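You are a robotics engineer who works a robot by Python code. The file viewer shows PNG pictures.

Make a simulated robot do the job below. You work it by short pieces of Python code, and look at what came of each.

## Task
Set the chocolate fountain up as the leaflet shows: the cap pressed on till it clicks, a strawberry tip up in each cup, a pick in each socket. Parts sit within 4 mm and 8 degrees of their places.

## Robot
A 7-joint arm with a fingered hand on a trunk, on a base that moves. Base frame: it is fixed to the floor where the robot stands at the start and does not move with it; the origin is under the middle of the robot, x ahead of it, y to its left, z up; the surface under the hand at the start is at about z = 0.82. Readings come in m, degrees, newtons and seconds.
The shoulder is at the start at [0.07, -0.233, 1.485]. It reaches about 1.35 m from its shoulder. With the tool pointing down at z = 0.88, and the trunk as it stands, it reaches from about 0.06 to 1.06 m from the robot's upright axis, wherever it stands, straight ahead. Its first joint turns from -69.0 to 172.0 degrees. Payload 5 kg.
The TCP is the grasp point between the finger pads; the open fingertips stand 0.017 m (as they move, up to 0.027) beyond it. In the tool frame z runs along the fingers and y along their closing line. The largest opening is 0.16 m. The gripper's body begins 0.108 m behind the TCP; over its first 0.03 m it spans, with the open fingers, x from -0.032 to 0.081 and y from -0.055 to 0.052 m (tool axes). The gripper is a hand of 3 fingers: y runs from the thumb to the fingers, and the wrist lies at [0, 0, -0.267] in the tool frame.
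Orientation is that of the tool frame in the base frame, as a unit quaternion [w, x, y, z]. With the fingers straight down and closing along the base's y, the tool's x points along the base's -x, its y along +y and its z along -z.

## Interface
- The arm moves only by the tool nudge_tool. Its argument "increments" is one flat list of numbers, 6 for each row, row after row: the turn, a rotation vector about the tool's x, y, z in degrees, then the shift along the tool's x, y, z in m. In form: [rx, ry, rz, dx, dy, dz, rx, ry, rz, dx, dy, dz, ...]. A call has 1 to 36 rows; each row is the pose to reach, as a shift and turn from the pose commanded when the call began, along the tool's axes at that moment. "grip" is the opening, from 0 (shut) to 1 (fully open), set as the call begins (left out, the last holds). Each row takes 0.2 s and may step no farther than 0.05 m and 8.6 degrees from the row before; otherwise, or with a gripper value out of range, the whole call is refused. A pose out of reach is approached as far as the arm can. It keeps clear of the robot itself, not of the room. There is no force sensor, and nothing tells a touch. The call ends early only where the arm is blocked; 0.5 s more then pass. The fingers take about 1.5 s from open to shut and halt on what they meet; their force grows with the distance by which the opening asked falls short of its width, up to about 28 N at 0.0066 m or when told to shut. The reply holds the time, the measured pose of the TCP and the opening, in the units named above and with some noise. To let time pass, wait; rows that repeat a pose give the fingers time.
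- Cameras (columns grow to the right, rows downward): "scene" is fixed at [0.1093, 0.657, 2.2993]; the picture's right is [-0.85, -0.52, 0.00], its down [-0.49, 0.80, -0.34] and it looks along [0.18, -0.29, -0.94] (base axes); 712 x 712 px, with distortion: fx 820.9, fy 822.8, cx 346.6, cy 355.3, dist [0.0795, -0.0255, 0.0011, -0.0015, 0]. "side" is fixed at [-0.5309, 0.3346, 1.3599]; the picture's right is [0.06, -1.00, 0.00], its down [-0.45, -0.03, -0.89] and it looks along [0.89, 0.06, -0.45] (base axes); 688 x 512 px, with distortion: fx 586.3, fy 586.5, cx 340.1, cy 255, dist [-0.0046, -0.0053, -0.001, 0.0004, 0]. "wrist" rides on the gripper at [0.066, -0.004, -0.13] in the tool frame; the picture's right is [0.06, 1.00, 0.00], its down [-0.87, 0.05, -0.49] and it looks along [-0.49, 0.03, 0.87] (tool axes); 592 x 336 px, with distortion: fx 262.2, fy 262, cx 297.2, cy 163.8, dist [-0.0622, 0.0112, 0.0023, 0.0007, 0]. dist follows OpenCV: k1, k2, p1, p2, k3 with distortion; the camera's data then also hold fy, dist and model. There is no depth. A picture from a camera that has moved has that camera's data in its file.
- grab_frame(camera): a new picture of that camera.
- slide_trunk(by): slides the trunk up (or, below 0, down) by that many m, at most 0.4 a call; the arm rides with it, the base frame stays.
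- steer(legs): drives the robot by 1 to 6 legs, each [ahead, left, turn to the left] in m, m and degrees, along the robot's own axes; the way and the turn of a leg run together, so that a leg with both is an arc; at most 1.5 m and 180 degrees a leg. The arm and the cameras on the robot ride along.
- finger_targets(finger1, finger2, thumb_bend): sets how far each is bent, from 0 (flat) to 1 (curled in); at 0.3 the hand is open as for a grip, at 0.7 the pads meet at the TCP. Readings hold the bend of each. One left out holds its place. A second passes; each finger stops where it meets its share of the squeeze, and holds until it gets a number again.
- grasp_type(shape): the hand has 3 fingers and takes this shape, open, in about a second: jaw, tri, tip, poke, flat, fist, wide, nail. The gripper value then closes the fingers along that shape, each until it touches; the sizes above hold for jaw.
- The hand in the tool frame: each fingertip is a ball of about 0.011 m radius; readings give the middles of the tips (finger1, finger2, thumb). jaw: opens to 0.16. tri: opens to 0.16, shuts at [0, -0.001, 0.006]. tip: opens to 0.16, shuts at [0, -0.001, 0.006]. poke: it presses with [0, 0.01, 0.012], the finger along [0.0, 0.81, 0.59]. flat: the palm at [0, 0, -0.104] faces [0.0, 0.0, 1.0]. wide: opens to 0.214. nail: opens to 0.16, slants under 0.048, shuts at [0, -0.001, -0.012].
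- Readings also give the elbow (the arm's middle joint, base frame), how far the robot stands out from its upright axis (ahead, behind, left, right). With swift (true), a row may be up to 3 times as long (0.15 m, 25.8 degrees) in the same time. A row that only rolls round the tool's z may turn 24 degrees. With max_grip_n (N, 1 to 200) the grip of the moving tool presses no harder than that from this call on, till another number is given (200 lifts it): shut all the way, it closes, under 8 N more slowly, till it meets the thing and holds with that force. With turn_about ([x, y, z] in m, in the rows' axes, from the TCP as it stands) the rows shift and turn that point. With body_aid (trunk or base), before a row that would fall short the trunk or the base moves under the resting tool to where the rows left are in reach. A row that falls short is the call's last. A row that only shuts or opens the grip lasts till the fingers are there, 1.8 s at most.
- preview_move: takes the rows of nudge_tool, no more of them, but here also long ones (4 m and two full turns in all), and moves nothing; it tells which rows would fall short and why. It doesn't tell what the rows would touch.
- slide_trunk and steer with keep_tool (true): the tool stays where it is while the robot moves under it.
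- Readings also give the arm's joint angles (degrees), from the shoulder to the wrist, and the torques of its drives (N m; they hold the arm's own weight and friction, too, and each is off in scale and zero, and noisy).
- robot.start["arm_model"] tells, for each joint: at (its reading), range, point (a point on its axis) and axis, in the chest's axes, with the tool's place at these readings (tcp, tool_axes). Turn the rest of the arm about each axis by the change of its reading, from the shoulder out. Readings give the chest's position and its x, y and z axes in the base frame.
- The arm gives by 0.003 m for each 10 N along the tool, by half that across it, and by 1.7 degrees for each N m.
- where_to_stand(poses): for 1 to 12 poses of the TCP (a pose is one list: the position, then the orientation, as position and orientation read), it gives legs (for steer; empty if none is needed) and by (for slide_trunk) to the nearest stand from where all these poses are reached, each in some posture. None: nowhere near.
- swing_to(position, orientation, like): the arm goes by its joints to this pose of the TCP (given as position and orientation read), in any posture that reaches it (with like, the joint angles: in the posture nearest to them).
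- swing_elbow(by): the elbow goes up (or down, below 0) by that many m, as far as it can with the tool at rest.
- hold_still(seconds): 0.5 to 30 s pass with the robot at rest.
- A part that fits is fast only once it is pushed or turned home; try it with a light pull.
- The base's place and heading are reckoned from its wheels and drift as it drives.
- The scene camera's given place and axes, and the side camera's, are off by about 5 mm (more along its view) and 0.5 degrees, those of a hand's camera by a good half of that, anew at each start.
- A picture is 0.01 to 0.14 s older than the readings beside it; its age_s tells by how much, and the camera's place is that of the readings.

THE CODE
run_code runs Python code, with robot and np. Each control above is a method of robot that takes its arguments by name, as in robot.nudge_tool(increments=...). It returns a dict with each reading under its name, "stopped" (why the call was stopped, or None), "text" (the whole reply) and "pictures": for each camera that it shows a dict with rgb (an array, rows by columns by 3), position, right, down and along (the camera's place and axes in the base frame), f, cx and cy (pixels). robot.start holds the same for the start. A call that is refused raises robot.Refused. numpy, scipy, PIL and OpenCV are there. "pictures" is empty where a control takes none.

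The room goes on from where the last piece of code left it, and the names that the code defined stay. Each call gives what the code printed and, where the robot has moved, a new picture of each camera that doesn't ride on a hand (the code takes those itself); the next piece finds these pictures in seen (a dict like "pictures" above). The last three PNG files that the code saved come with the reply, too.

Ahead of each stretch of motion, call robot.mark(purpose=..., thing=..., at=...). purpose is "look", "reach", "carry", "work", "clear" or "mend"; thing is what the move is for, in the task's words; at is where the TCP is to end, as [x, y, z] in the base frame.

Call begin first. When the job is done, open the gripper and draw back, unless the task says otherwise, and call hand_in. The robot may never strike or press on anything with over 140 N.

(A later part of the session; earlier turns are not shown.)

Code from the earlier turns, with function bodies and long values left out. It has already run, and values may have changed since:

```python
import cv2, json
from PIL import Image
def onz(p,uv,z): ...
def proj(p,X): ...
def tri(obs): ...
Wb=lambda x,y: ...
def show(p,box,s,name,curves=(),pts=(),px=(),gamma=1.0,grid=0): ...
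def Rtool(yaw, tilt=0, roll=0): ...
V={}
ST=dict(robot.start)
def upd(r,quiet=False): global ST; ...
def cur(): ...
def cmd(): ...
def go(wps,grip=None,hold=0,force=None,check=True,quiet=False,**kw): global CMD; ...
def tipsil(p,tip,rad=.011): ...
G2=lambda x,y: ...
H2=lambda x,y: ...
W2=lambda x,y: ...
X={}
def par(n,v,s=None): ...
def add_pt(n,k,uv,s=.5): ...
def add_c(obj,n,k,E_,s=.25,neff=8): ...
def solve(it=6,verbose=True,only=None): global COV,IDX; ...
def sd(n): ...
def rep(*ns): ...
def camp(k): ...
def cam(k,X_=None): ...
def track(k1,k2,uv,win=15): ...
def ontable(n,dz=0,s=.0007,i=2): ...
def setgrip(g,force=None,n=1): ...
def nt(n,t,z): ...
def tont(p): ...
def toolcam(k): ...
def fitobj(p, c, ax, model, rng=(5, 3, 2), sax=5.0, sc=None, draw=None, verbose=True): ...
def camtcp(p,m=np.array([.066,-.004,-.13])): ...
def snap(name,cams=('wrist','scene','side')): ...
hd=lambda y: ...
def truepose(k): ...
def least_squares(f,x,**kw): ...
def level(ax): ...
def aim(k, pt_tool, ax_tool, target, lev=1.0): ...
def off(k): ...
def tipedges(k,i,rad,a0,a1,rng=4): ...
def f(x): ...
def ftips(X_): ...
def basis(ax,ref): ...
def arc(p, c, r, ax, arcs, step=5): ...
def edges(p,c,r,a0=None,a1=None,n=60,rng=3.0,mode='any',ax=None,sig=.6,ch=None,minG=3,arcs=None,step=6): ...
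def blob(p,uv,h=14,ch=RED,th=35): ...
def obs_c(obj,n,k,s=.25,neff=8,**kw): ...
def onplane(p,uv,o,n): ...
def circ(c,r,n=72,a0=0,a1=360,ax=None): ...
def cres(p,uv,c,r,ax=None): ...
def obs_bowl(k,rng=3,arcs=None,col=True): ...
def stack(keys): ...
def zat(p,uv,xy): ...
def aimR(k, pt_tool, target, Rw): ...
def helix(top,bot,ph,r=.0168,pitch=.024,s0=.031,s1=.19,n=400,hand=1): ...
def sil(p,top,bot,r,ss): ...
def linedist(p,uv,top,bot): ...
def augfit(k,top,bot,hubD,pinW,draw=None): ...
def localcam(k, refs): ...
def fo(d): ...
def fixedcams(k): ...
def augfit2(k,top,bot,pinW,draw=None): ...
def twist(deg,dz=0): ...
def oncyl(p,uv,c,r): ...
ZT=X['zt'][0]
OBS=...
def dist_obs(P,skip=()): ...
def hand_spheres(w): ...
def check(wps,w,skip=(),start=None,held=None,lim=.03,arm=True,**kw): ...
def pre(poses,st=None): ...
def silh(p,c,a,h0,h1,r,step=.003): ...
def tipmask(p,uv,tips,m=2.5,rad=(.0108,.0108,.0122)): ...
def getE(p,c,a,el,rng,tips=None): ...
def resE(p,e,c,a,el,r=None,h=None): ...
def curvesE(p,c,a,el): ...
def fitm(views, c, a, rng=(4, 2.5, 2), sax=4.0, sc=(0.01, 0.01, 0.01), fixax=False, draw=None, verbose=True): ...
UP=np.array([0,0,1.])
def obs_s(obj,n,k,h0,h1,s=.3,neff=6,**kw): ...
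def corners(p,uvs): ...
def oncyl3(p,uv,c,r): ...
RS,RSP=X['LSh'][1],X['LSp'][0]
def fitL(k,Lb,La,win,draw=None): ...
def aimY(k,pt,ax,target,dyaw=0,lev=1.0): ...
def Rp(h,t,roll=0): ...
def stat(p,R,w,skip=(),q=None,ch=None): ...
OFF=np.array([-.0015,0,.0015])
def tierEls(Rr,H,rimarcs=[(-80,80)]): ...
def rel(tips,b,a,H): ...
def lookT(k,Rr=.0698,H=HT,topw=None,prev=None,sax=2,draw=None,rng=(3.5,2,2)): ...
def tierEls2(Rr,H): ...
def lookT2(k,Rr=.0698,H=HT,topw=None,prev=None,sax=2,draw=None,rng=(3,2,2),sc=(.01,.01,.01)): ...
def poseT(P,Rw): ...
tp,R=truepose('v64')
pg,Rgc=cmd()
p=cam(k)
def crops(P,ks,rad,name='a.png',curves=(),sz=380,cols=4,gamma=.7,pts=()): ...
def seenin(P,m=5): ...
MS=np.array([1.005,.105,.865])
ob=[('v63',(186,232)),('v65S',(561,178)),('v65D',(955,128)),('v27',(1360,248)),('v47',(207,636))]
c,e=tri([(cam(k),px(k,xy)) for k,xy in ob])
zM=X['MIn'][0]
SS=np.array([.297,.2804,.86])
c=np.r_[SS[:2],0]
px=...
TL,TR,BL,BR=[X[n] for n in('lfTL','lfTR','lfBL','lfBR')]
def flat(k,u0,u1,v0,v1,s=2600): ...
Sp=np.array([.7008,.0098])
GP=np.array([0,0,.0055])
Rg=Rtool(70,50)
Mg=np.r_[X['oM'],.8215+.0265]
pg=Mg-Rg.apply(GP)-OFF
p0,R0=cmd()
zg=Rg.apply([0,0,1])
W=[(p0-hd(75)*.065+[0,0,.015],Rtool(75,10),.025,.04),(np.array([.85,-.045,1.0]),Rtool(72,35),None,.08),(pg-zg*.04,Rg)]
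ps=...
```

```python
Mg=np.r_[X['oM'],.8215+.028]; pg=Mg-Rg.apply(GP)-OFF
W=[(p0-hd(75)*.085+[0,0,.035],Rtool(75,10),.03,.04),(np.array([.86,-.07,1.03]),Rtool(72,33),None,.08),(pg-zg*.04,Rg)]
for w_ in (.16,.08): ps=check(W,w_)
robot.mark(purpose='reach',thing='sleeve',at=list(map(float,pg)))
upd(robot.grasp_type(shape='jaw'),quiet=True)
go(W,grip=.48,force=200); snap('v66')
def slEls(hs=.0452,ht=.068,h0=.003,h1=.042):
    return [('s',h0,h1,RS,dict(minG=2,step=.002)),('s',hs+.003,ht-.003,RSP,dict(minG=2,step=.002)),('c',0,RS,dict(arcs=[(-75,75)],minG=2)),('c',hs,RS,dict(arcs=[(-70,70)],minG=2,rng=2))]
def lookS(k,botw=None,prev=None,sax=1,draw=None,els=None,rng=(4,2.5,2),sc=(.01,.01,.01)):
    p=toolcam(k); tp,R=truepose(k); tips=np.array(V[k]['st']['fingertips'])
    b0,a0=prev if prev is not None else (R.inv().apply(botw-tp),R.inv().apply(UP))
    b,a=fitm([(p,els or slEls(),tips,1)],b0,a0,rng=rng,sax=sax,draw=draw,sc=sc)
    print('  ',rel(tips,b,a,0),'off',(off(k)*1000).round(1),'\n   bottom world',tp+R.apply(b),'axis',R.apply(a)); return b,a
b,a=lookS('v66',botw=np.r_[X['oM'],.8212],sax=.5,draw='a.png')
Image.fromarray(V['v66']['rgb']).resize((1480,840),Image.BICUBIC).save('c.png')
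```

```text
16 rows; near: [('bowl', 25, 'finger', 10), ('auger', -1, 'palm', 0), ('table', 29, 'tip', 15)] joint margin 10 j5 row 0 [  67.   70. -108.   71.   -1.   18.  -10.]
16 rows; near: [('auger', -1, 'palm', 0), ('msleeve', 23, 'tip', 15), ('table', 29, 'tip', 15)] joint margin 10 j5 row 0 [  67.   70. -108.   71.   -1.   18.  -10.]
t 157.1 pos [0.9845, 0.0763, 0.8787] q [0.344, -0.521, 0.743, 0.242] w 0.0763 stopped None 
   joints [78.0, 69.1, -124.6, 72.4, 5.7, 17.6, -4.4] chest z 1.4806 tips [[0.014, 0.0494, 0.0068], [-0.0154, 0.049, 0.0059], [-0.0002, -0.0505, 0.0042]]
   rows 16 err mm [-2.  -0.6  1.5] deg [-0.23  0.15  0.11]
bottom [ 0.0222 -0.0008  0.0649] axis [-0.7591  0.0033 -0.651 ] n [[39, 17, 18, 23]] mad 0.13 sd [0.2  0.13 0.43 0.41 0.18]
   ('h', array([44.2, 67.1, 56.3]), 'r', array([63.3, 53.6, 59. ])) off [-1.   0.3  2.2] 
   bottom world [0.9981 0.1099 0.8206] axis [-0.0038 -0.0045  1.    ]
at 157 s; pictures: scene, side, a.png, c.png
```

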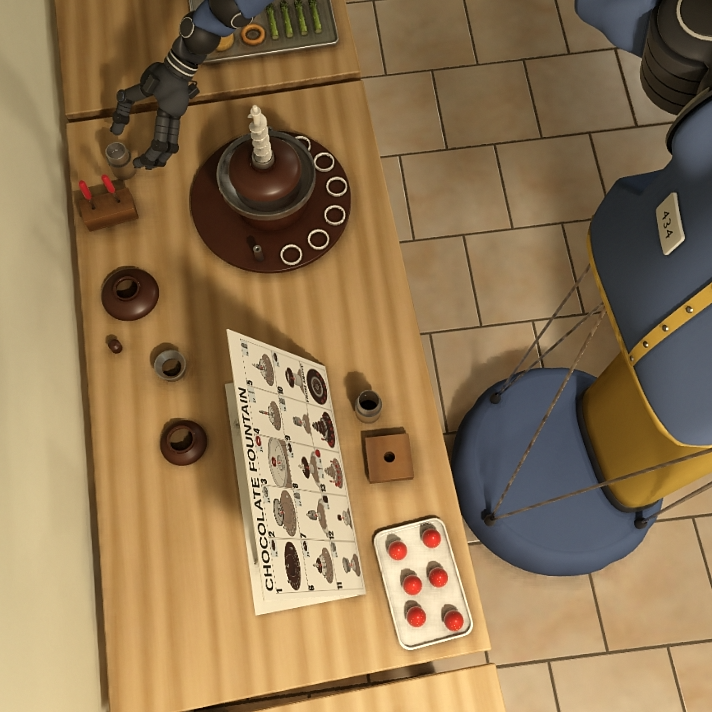

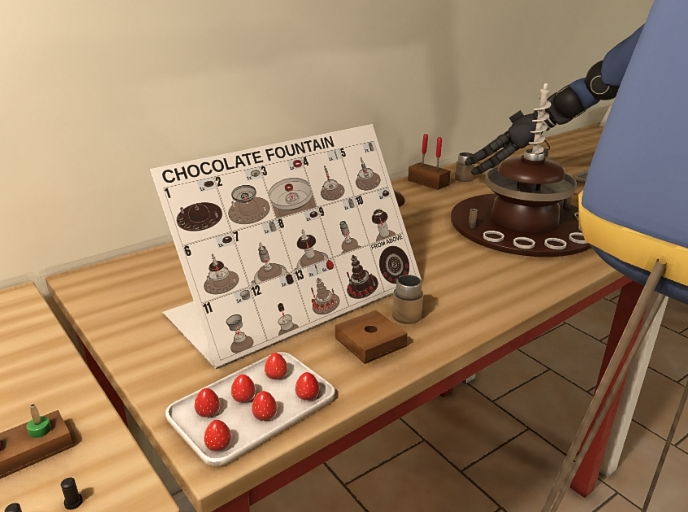

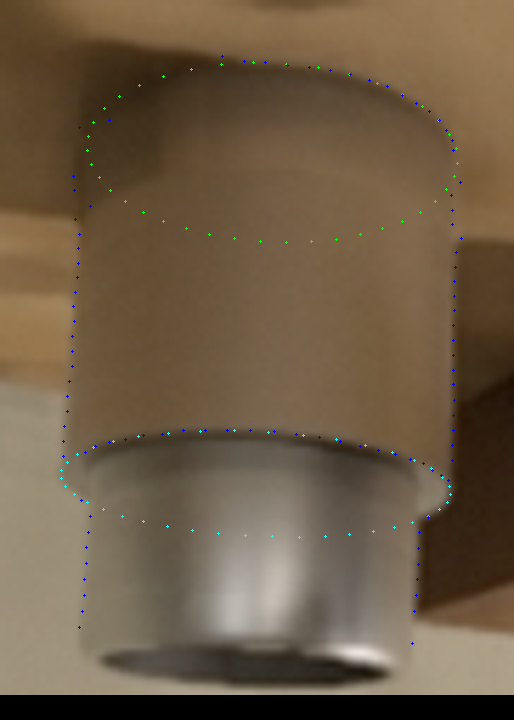

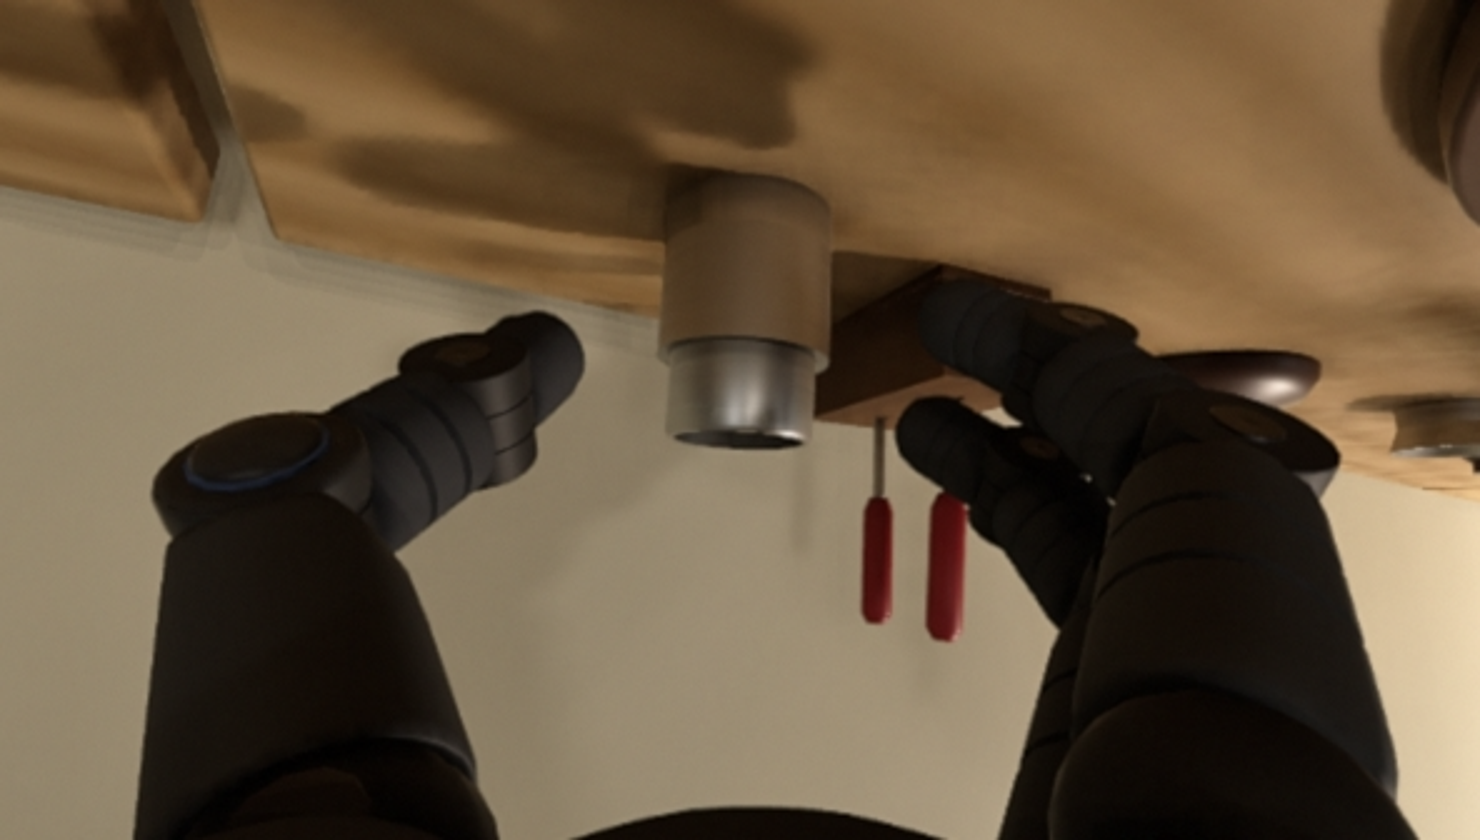

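```python
p=cam('v66'); bc=[onz(p,Wb(q),.8208) for q in [(942,266),(1050,290),(832,320)]]; print(bc)
tp,R=truepose('v66'); Mb=tp+R.apply(b)
pg,Rgc=aimR('v66',GP,Mb+[0,0,.0275],Rg); f2=pg+Rgc.apply([-.015,.049,.006]); print('finger2',f2,np.linalg.norm(f2[:2]-bc[0][:2]))
```

```text
Traceback (most recent call last):
  File "code134", line 1, in <module>
    p=cam('v66'); bc=[onz(p,Wb(q),.8208) for q in [(942,266),(1050,290),(832,320)]]; print(bc)
                            ~~^^^
TypeError: <lambda>() missing 1 required positional argument: 'y'
at 157 s; pictures: none, as the robot has not moved
```

```python
p=cam('v66'); bc=[onz(p,np.array(Wb(*q)),.8208) for q in [(942,266),(1050,290),(832,320)]]; print(bc)
tp,R=truepose('v66'); Mb=tp+R.apply(b)
pg,Rgc=aimR('v66',GP,Mb+[0,0,.0275],Rg); f2=pg+Rgc.apply([-.015,.049,.006]); print('finger2',f2,np.linalg.norm(f2[:2]-bc[0][:2]))
```

```text
[array([0.9437, 0.1564, 0.8208]), array([0.9058, 0.1848, 0.8208]), array([0.9908, 0.2065, 0.8208])]
finger2 [0.9565 0.1358 0.8571] 0.024227214361050013
at 157 s; pictures: none, as the robot has not moved
```

```python
go([(pg,Rgc,.018)],grip=.40,force=12); snap('v67',cams=('wrist',))
b,a=lookS('v67',botw=Mb,sax=.5)
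setgrip(0.,force=12); snap('v68'); b,a=lookS('v68',prev=(b,a),sax=2,draw='a.png')
```

```text
t 158.4 pos [0.9966, 0.1058, 0.8513] q [0.347, -0.521, 0.742, 0.242] w 0.0641 stopped None 
   joints [73.9, 64.7, -122.9, 67.3, 8.2, 17.9, -2.6] chest z 1.4806 tips [[0.015, 0.0424, 0.0057], [-0.0157, 0.0423, 0.006], [0.0003, -0.0448, 0.0053]]
   rows 4 err mm [-1.1  0.1  1.9] deg [-0.28  0.03  0.2 ]
bottom [0.021  0.0002 0.0235] axis [-0.7653 -0.0023 -0.6437] n [[38, 18, 24, 21]] mad 0.13 sd [0.15 0.09 0.24 0.32 0.13]
   ('h', array([16. , 39.3, 27.7]), 'r', array([43.3, 43.4, 45. ])) off [-0.7  0.4  2.6] 
   bottom world [0.9983 0.1104 0.8208] axis [-0.0007 -0.0024  1.    ]
t 159.7 pos [0.9966, 0.1062, 0.8509] q [0.348, -0.52, 0.742, 0.241] w 0.0445 stopped None 
   joints [73.9, 64.7, -122.9, 67.3, 8.2, 17.9, -2.6] chest z 1.4806 tips [[0.0147, 0.0321, 0.005], [-0.0153, 0.0321, 0.006], [-0.0002, -0.0331, 0.0044]]
bottom [0.0206 0.0003 0.0229] axis [-0.7572  0.0052 -0.6532] n [[13, 17, 26, 17]] mad 0.15 sd [0.16 0.13 0.31 0.42 0.16]
   ('h', array([16.3, 38.4, 27.6]), 'r', array([33.2, 33.4, 33.5])) off [-0.7  0.8  2.2] 
   bottom world [0.9982 0.1105 0.8212] axis [-0.0129 -0.0113  0.9999]
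at 160 s; pictures: scene, side, a.png
```

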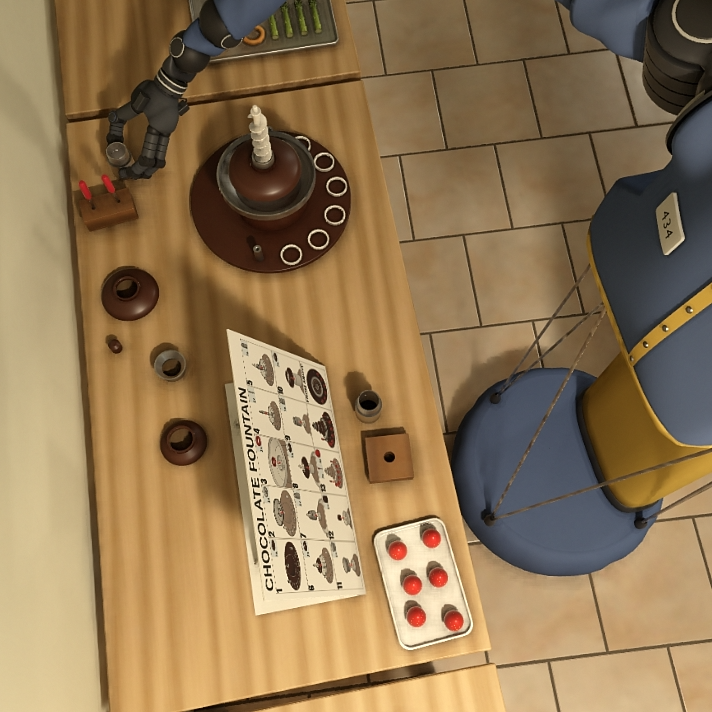

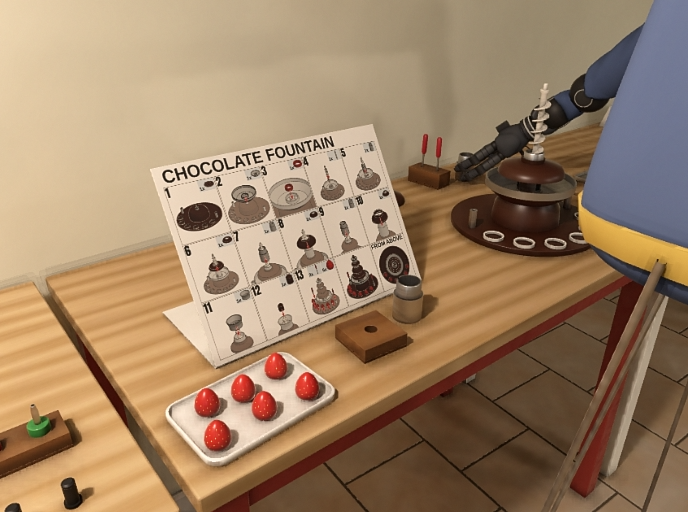

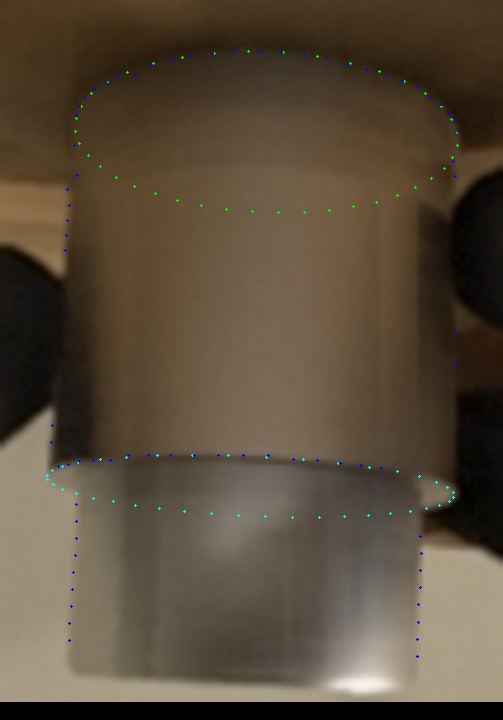

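```python
Sb=np.array([.0208,.0003,.0232]); Sa=np.array([-.762,.001,-.6475]); Sa/=np.linalg.norm(Sa); OBS.pop('msleeve',None)
def upright(h,t,ax): R_=Rtool(h,t); return level(R_.apply(ax))*R_
Rw=upright(68,50,Sa); p0,R0=cmd(); Ax=np.array([.7002,.0095]); OF=np.array([-.001,.0004,.002])
def poseS(P,Rw,pt): return (np.array(P)-Rw.apply(pt)-OF,Rw)
W=[(p0+[0,0,.06],R0,.025,.04),poseS((.84,.04,1.15),Rw,Sb)+(None,.08),poseS((Ax[0],Ax[1],1.152),Rw,Sb)+(None,.008),poseS((Ax[0],Ax[1],1.132),Rw,Sb)+(.012,)]
held=[(Sb+Sa*h_,.025) for h_ in (.025,.045)]
ps=check(W,.044,held=held)
robot.mark(purpose='carry',thing='sleeve',at=[.70,.006,1.007])
go(W); snap('v69'); b,a=lookS('v69',prev=(Sb,Sa),sax=2,draw='a.png')
p=cam('v69'); show(p,(200,0,400,220),4.4,'b.png',gamma=.7,curves=[circ(np.r_[Ax,1.1183],.009,24),circ(np.r_[Sp,.9896],.0205)])
```

```text
18 rows; near: [('auger', -3, 'held', 17), ('pblock', 26, 'tip', 0), ('table', 3, 'held', 0)] joint margin 16 j4 row 15 [ 84. 105. -98. 128. -29.  -4.  -6.]
t 164.0 pos [0.6978, 0.0057, 1.1612] q [0.347, -0.507, 0.753, 0.235] w 0.0434 stopped None 
   joints [100.2, 106.4, -109.5, 128.0, -34.3, -5.0, -6.9] chest z 1.4834 tips [[0.0147, 0.0321, 0.005], [-0.0151, 0.0309, 0.0062], [-0.0006, -0.0317, 0.0036]]
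   rows 18 err mm [-2.1  0.6  0.3] deg [-0.05  0.09 -0.04]
bottom [0.0196 0.0003 0.024 ] axis [-0.7182  0.0033 -0.6958] n [[13, 16, 25, 18]] mad 0.10 sd [0.13 0.09 0.33 0.38 0.13]
   ('h', array([16.8, 37.4, 28.6]), 'r', array([33.3, 32.5, 32.1])) off [-1.2  1.   1.7] 
   bottom world [0.7005 0.0114 1.1321] axis [-0.0255 -0.0592  0.9979]
at 164 s; pictures: scene, side, a.png, b.png
```

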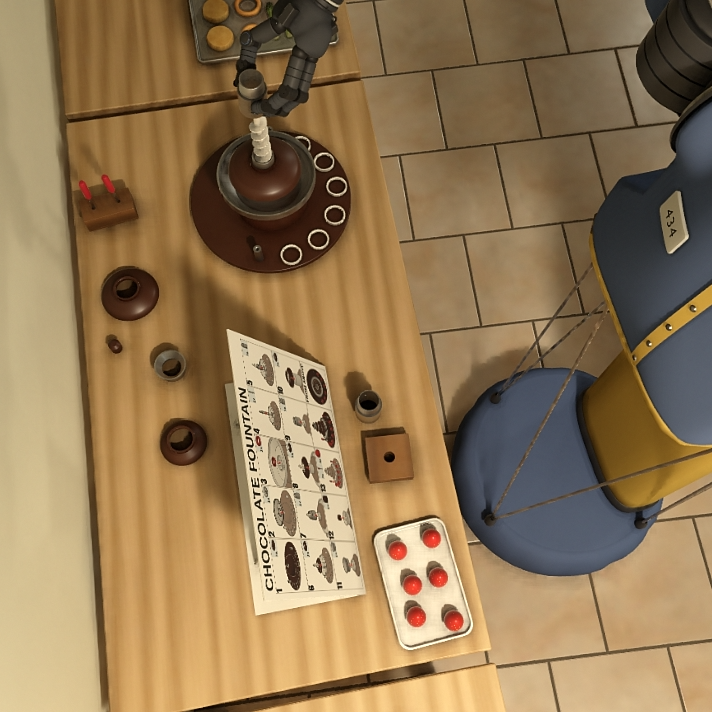

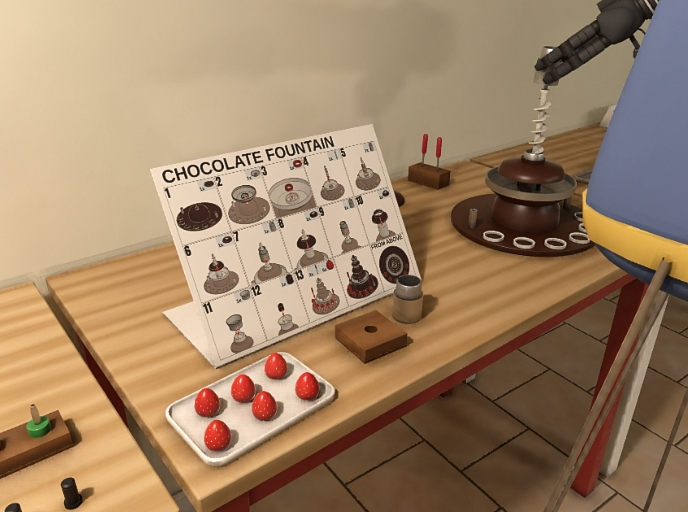

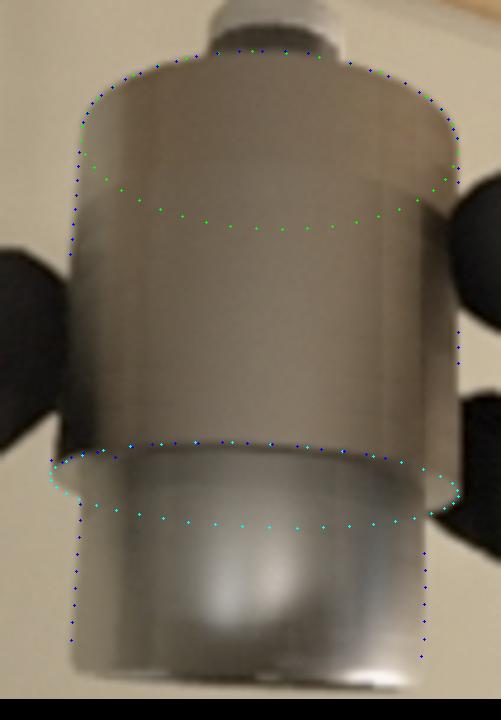

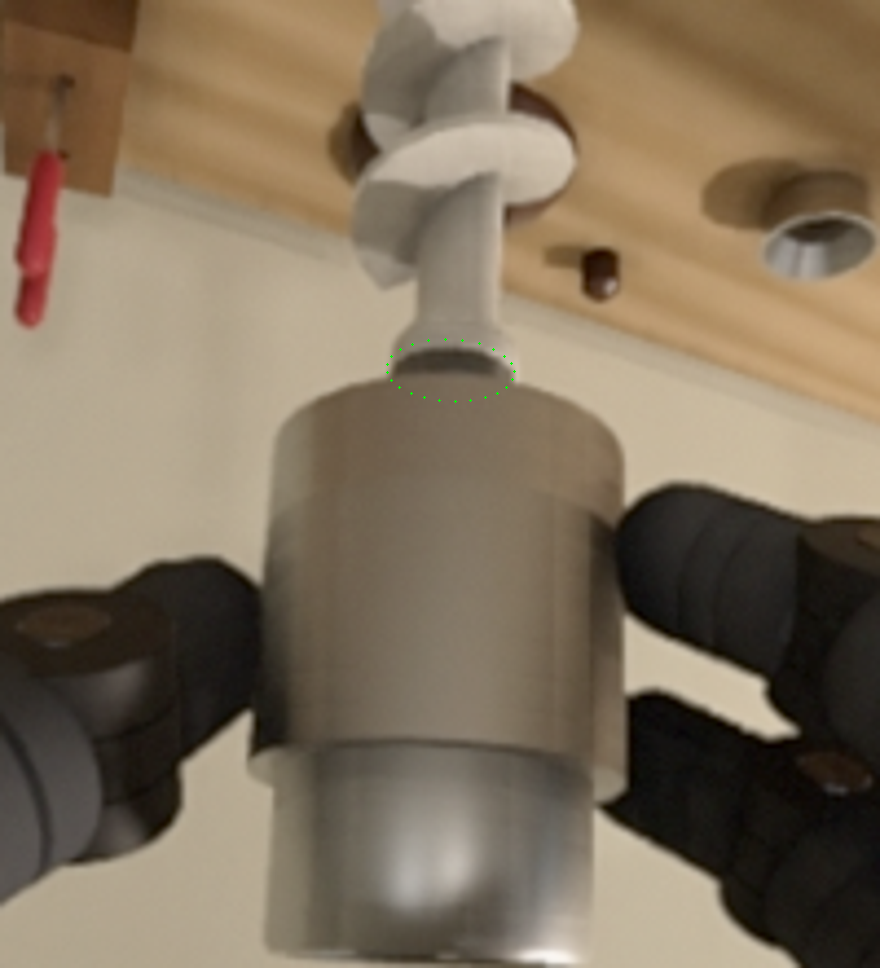

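```python
Sb,Sa=b,a
w1=aim('v69',Sb,Sa,np.r_[.7002,.0099,1.094])
go([w1+(.015,)]); snap('v70'); b,a=lookS('v70',prev=(Sb,Sa),sax=2,draw='a.png')
p=cam('v70'); show(p,(200,0,400,220),4.4,'b.png',gamma=.7,curves=[circ(np.r_[Ax,z_],.0168,36) for z_ in (1.08,1.055,1.03)])
```

```text
t 165.2 pos [0.7, 0.006, 1.1239] q [0.321, -0.515, 0.764, 0.217] w 0.0434 stopped None 
   joints [97.6, 103.8, -110.8, 126.6, -34.2, -6.5, -7.1] chest z 1.4834 tips [[0.0147, 0.0321, 0.005], [-0.0151, 0.0309, 0.0062], [-0.0006, -0.0317, 0.0036]]
   rows 4 err mm [-0.4  0.6  0.9] deg [-0.34  0.04 -0.  ]
bottom [0.0196 0.0004 0.0239] axis [-0.7181  0.0028 -0.6959] n [[13, 16, 24, 18]] mad 0.10 sd [0.15 0.1  0.33 0.38 0.13]
   ('h', array([16.8, 37.4, 28.6]), 'r', array([33.3, 32.5, 32.1])) off [-0.6  0.4  1.3] 
   bottom world [0.7007 0.0091 1.0935] axis [0.001  0.0039 1.    ]
at 165 s; pictures: scene, side, a.png, b.png
```

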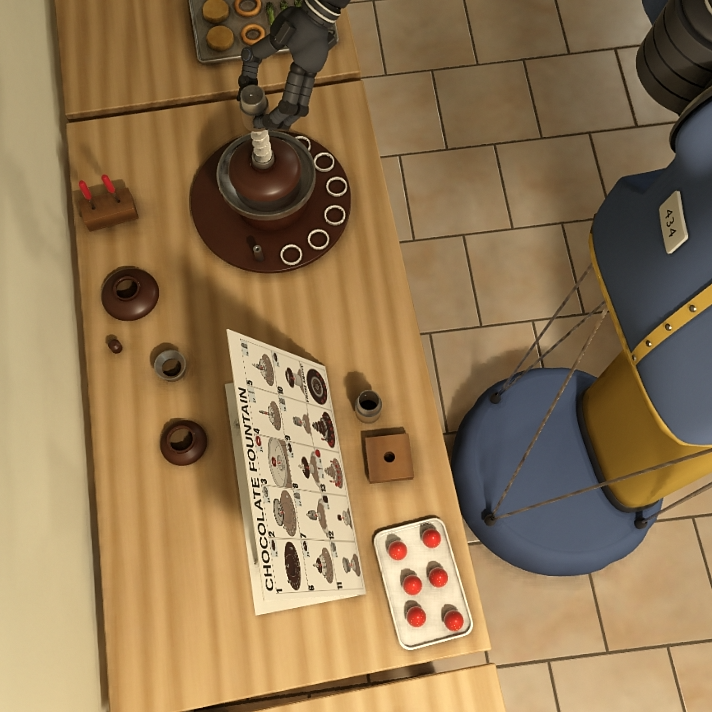

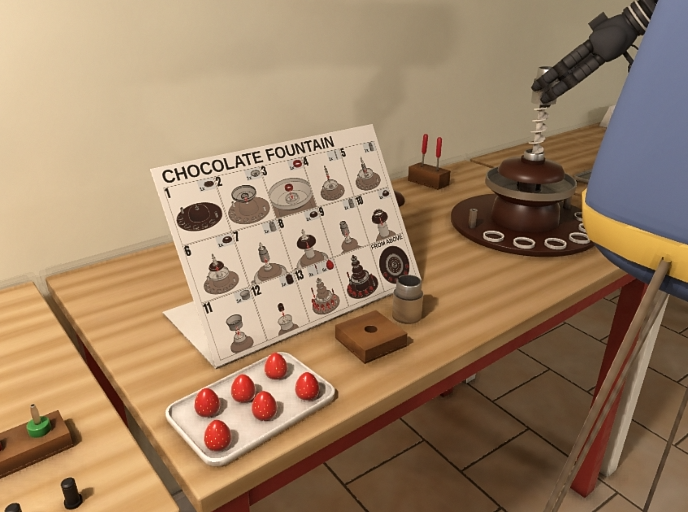

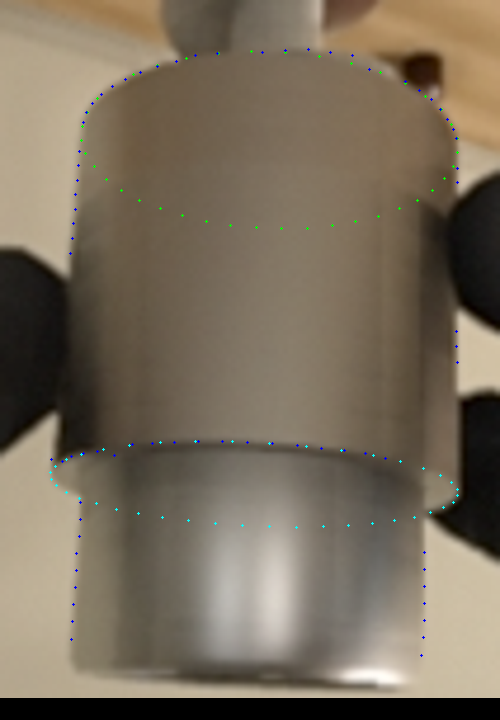

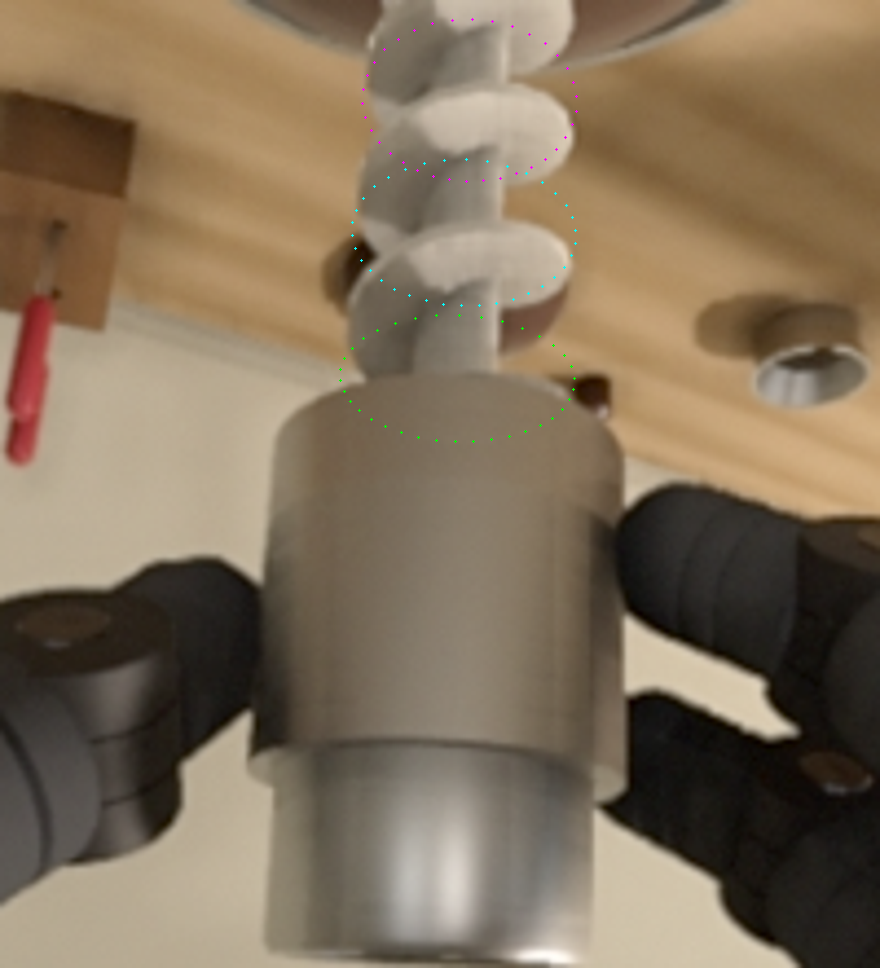

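```python
Sb,Sa=b,a
w1=aim('v70',Sb,Sa,np.r_[.7003,.0097,1.075],lev=.5); w2=aim('v70',Sb,Sa,np.r_[.7006,.0098,.996],lev=.5)
go([w1+(.008,.002),w2+(.018,)]); snap('v71'); b,a=lookS('v71',prev=(Sb,Sa),sax=2); print(ST['joint torques'])
p=cam('v71'); show(p,(200,0,400,220),4.4,'b.png',gamma=.7,curves=[circ(np.r_[Sp,.9896],.0205,48),circ(np.r_[Sp,.9767],.0248,48),circ(np.r_[Sp,.9767],.0205,48)])
```

```text
t 167.1 pos [0.6988, 0.0066, 1.0273] q [0.324, -0.516, 0.763, 0.218] w 0.0434 stopped None 
   joints [93.8, 99.9, -122.0, 122.4, -19.3, -8.6, -13.5] chest z 1.4813 tips [[0.0147, 0.0321, 0.005], [-0.0151, 0.0309, 0.0062], [-0.0006, -0.0317, 0.0036]]
   rows 8 err mm [-1.5  0.5  1.8] deg [-0.2  -0.19  0.1 ]
bottom [0.0197 0.0003 0.024 ] axis [-0.7178  0.0031 -0.6962] n [[13, 16, 26, 18]] mad 0.10 sd [0.14 0.1  0.33 0.38 0.13]
   ('h', array([16.9, 37.5, 28.7]), 'r', array([33.3, 32.5, 32.1])) off [-1.2 -0.   2.5] 
   bottom world [0.7001 0.0095 0.9971] axis [-0.0041 -0.0007  1.    ]
[12.25, -1.92, 18.54, 5.85, 2.98, 0.22, 0.3]
at 167 s; pictures: scene, side, b.png
```

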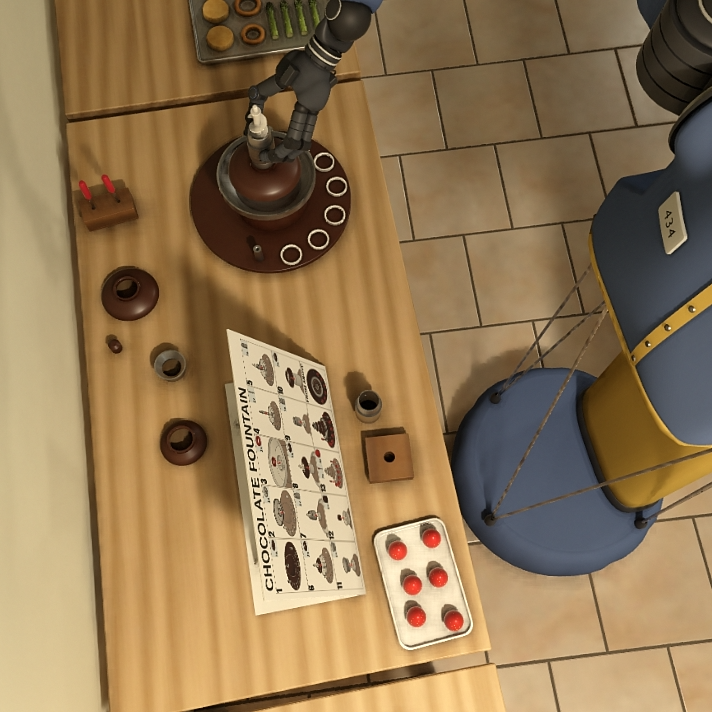

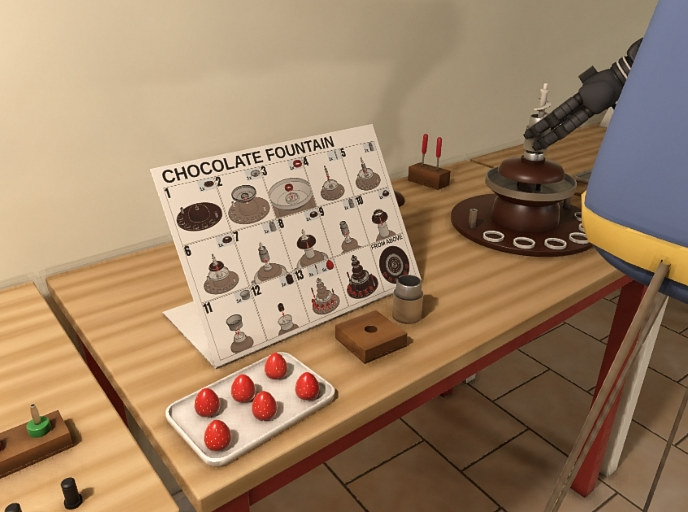

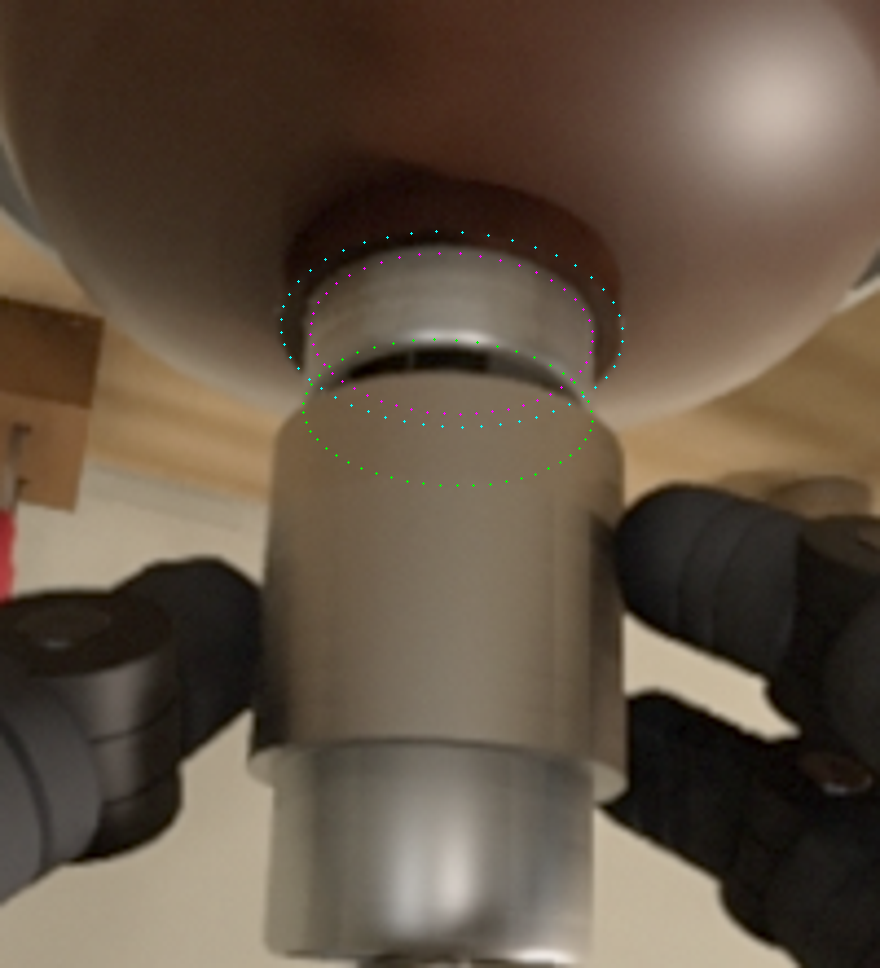

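```python
Sb,Sa=b,a; Sp=np.array([.7011,.0098])
w1=aim('v71',Sb,Sa,np.r_[Sp,.991],lev=.5); w2=aim('v71',Sb,Sa,np.r_[Sp,.976],lev=.5)
go([w1+(.006,.001),w2+(.006,)]); snap('v72'); b,a=lookS('v72',prev=(Sb,Sa),sax=2); print(ST['joint torques'])
p=cam('v72'); show(p,(200,0,400,240),4.4,'b.png',gamma=.7,curves=[circ(np.r_[Sp,.9767],.0248,48),circ(np.r_[Sp,.9687],.0248,48)])
```

```text
t 168.1 pos [0.7, 0.0071, 1.0065] q [0.323, -0.515, 0.763, 0.219] w 0.0434 stopped None 
   joints [92.2, 98.4, -123.8, 121.0, -15.9, -8.5, -14.3] chest z 1.4814 tips [[0.0147, 0.0321, 0.005], [-0.0151, 0.0309, 0.0062], [-0.0006, -0.0317, 0.0036]]
   rows 4 err mm [-1.3  0.7  2.1] deg [-0.12 -0.14  0.08]
bottom [0.0195 0.0005 0.0238] axis [-0.7167  0.0009 -0.6974] n [[13, 17, 26, 18]] mad 0.09 sd [0.14 0.11 0.33 0.37 0.15]
   ('h', array([16.6, 37.2, 28.5]), 'r', array([33.2, 32.5, 32.2])) off [-1.4  0.4  2.8] 
   bottom world [0.7007 0.0103 0.9765] axis [ 0.0006 -0.003   1.    ]
[10.34, -3.24, 15.33, 5.36, 2.31, 0.05, -0.06]
at 168 s; pictures: scene, side, b.png
```

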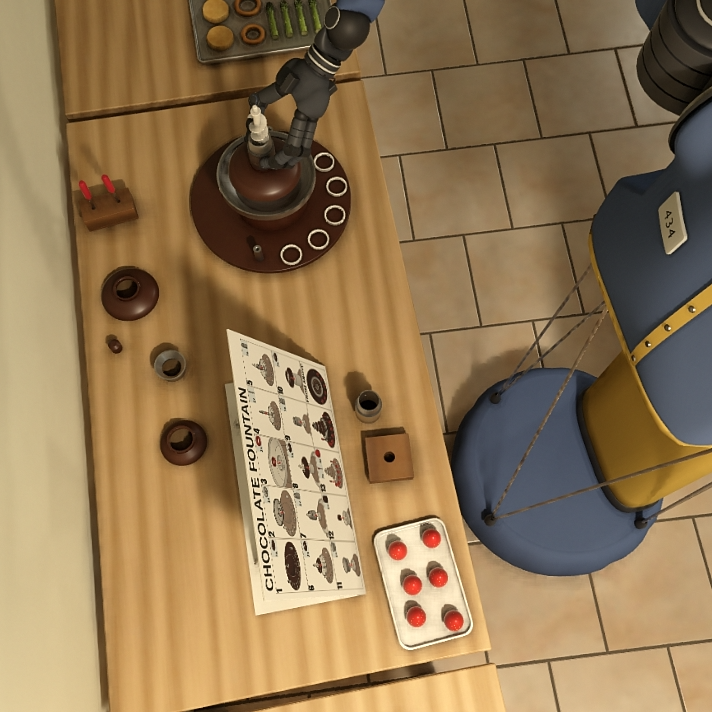

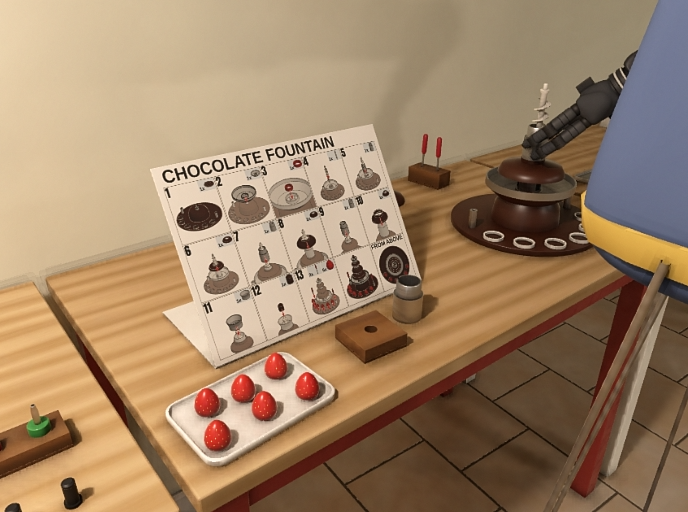

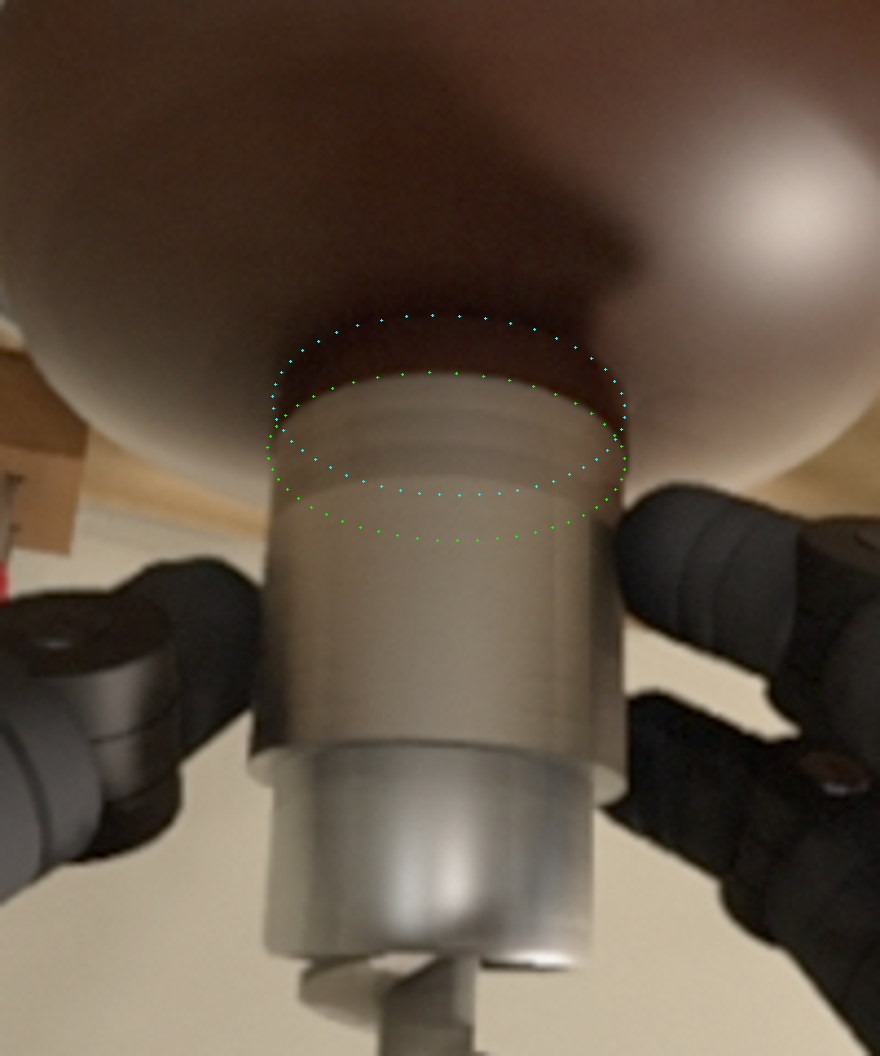

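```python
robot.mark(purpose='clear',thing='sleeve',at=list(map(float,cmd()[0])))
upd(robot.grasp_type(shape='nail')); snap('v73'); b,a=lookS('v73',prev=(b,a),sax=2,draw='b.png')
MT=np.array([.817,.325,.84]); print(seenin(MT))
px=crops(MT,['v7','v11','v18','v38','v39','v41','v64','v73S'],.075)
```

```text
t 169.0 pos [0.7002, 0.0065, 1.0063] q [0.323, -0.515, 0.763, 0.219] w 0.1499 stopped None 
   joints [92.2, 98.3, -123.8, 121.0, -15.8, -8.6, -14.3] chest z 1.4813 tips [[0.0147, 0.085, 0.0082], [-0.015, 0.086, 0.0079], [-0.0001, -0.089, 0.0063]]
bottom [0.0188 0.0005 0.0235] axis [-0.7185  0.0008 -0.6956] n [[40, 18, 26, 22]] mad 0.10 sd [0.14 0.08 0.24 0.33 0.12]
   ('h', array([13.7, 35.2, 25.5]), 'r', array([84.9, 86.4, 89.5])) off [-1.3  0.2  2. ] 
   bottom world [0.701  0.0104 0.9765] axis [-0.0002 -0.001   1.    ]
['v1', 'v2', 'v6', 'v7', 'v8', 'v9', 'v10', 'v11', 'v12', 'v13', 'v14', 'v15', 'v16', 'v17', 'v18', 'v19', 'v20', 'v23', 'v27', 'v28', 'v38', 'v39', 'v40_12', 'v40_23', 'v40_33', 'v40_42', 'v40_51', 'v40_60', 'v40_69', 'v41', 'v42', 'v46', 'v47', 'v48', 'v49', 'v50', 'v51', 'v52', 'v53', 'v54', 'v55', 'v56', 'v57', 'v57b', 'v62', 'v63', 'v64', 'v65', 'v66', 'v67', 'v68', 'v69', 'v70', 'v71', 'v72', 'v73']
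at 169 s; pictures: scene, side, b.png, a.png
```

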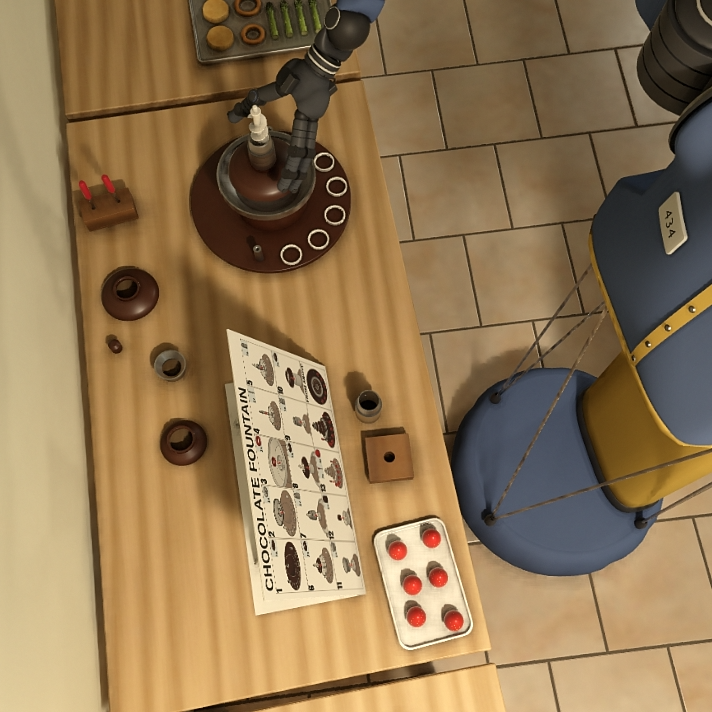

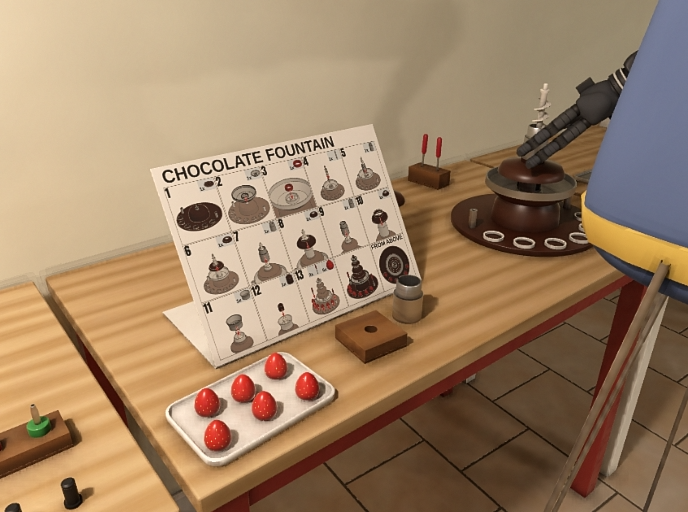

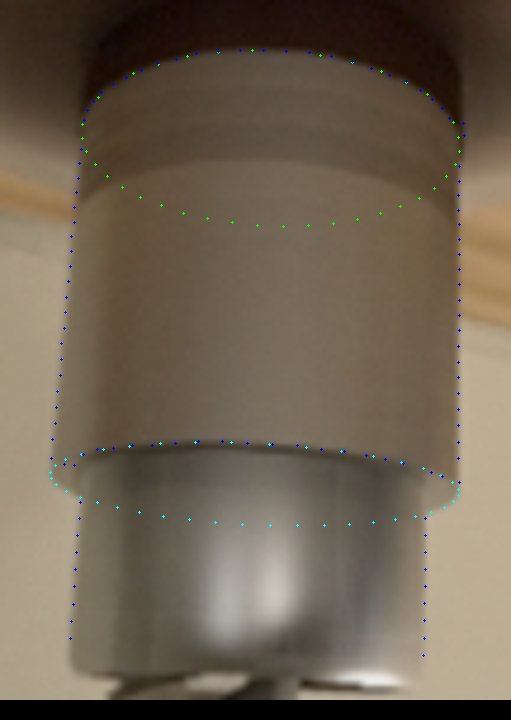

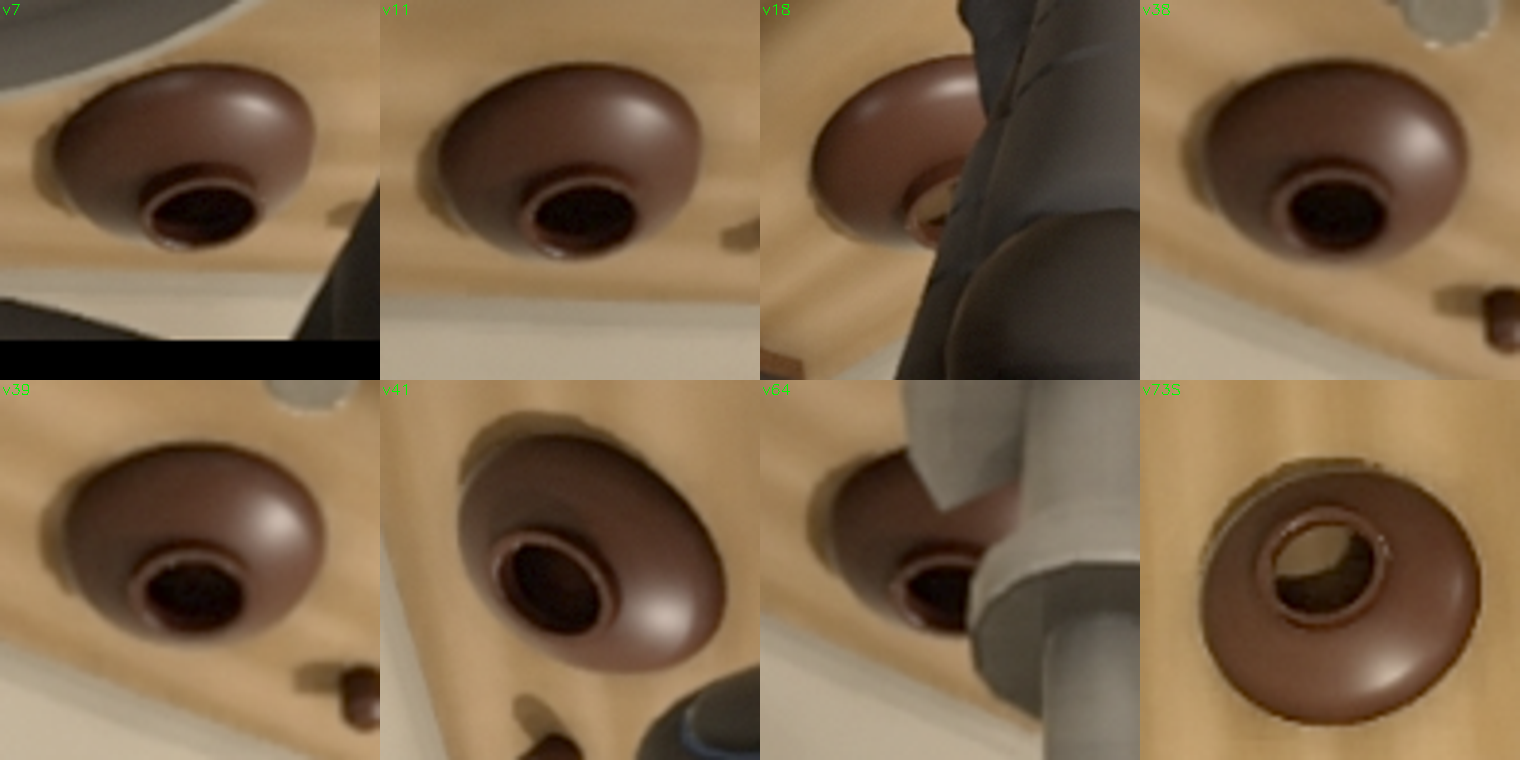

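```python
ob=[('v7',(203,213)),('v11',(585,215)),('v38',(1338,212)),('v39',(195,595)),('v41',(553,587)),('v73S',(1323,569))]
c,e=tri([(cam(k),px(k,xy)) for k,xy in ob]); print(c,e)
par('oT2',c[:2]); par('T2top',[c[2],.023],[.01,.0002]); par('T2rim',[.821,.0555],[.001,.01])
for it in range(2):
    for k in ('v7','v11','v38','v41','v73S'):
        obs_c('oT2','T2top',k,rng=1.8,mode='ridge',minG=6,step=15,s=.35,arcs=[(-100,100)]); obs_c('oT2','T2rim',k,rng=2.5,mode='out',ch=(.3,.6,.1),minG=3,arcs=[(-60,60)],step=8,s=.35)
    solve(verbose=it)
print(X['oT2'],sd('oT2'),X['T2top'],X['T2rim'],tont(np.r_[X['oT2'],0]))
c=np.r_[X['oT2'],0]; z2=X['T2top'][0]
px=crops(MT,['v11','v38','v41','v73S','v66','v67','v43','v44'],.075,curves=[circ(c+[0,0,z2],.0248,30),circ(c+[0,0,z2-.008],.0248,30),circ(c+[0,0,X['T2rim'][0]],X['T2rim'][1],40)])
```

```text
[0.8164 0.3288 0.8488] [0.0004, 0.0002, 0.0005, 0.0007, 0.0002, 0.0002]
cost 638.9 it 5
wrist [-0.7  2.3 -4.7] [-0.07 -0.13 -0.09] +- [0.3 0.2 0.3] [0.05 0.04 0.04]
scene [ 0.8  2.2 -3.4] [-0.21 -0.17 -0.15] +- [2.6 2.2 1.1] [0.08 0.09 0.16]
side [-2.7  3.6 -3.6] [-0.37  0.1  -0.56] +- [3.1 1.4 1.9] [0.07 0.15 0.11]
bad []
[0.8166 0.3284] [0.0003 0.0004] [0.8509 0.0229] [0.8208 0.0559] [ 0.8279 -0.2989  0.    ]
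at 169 s; pictures: a.png
```

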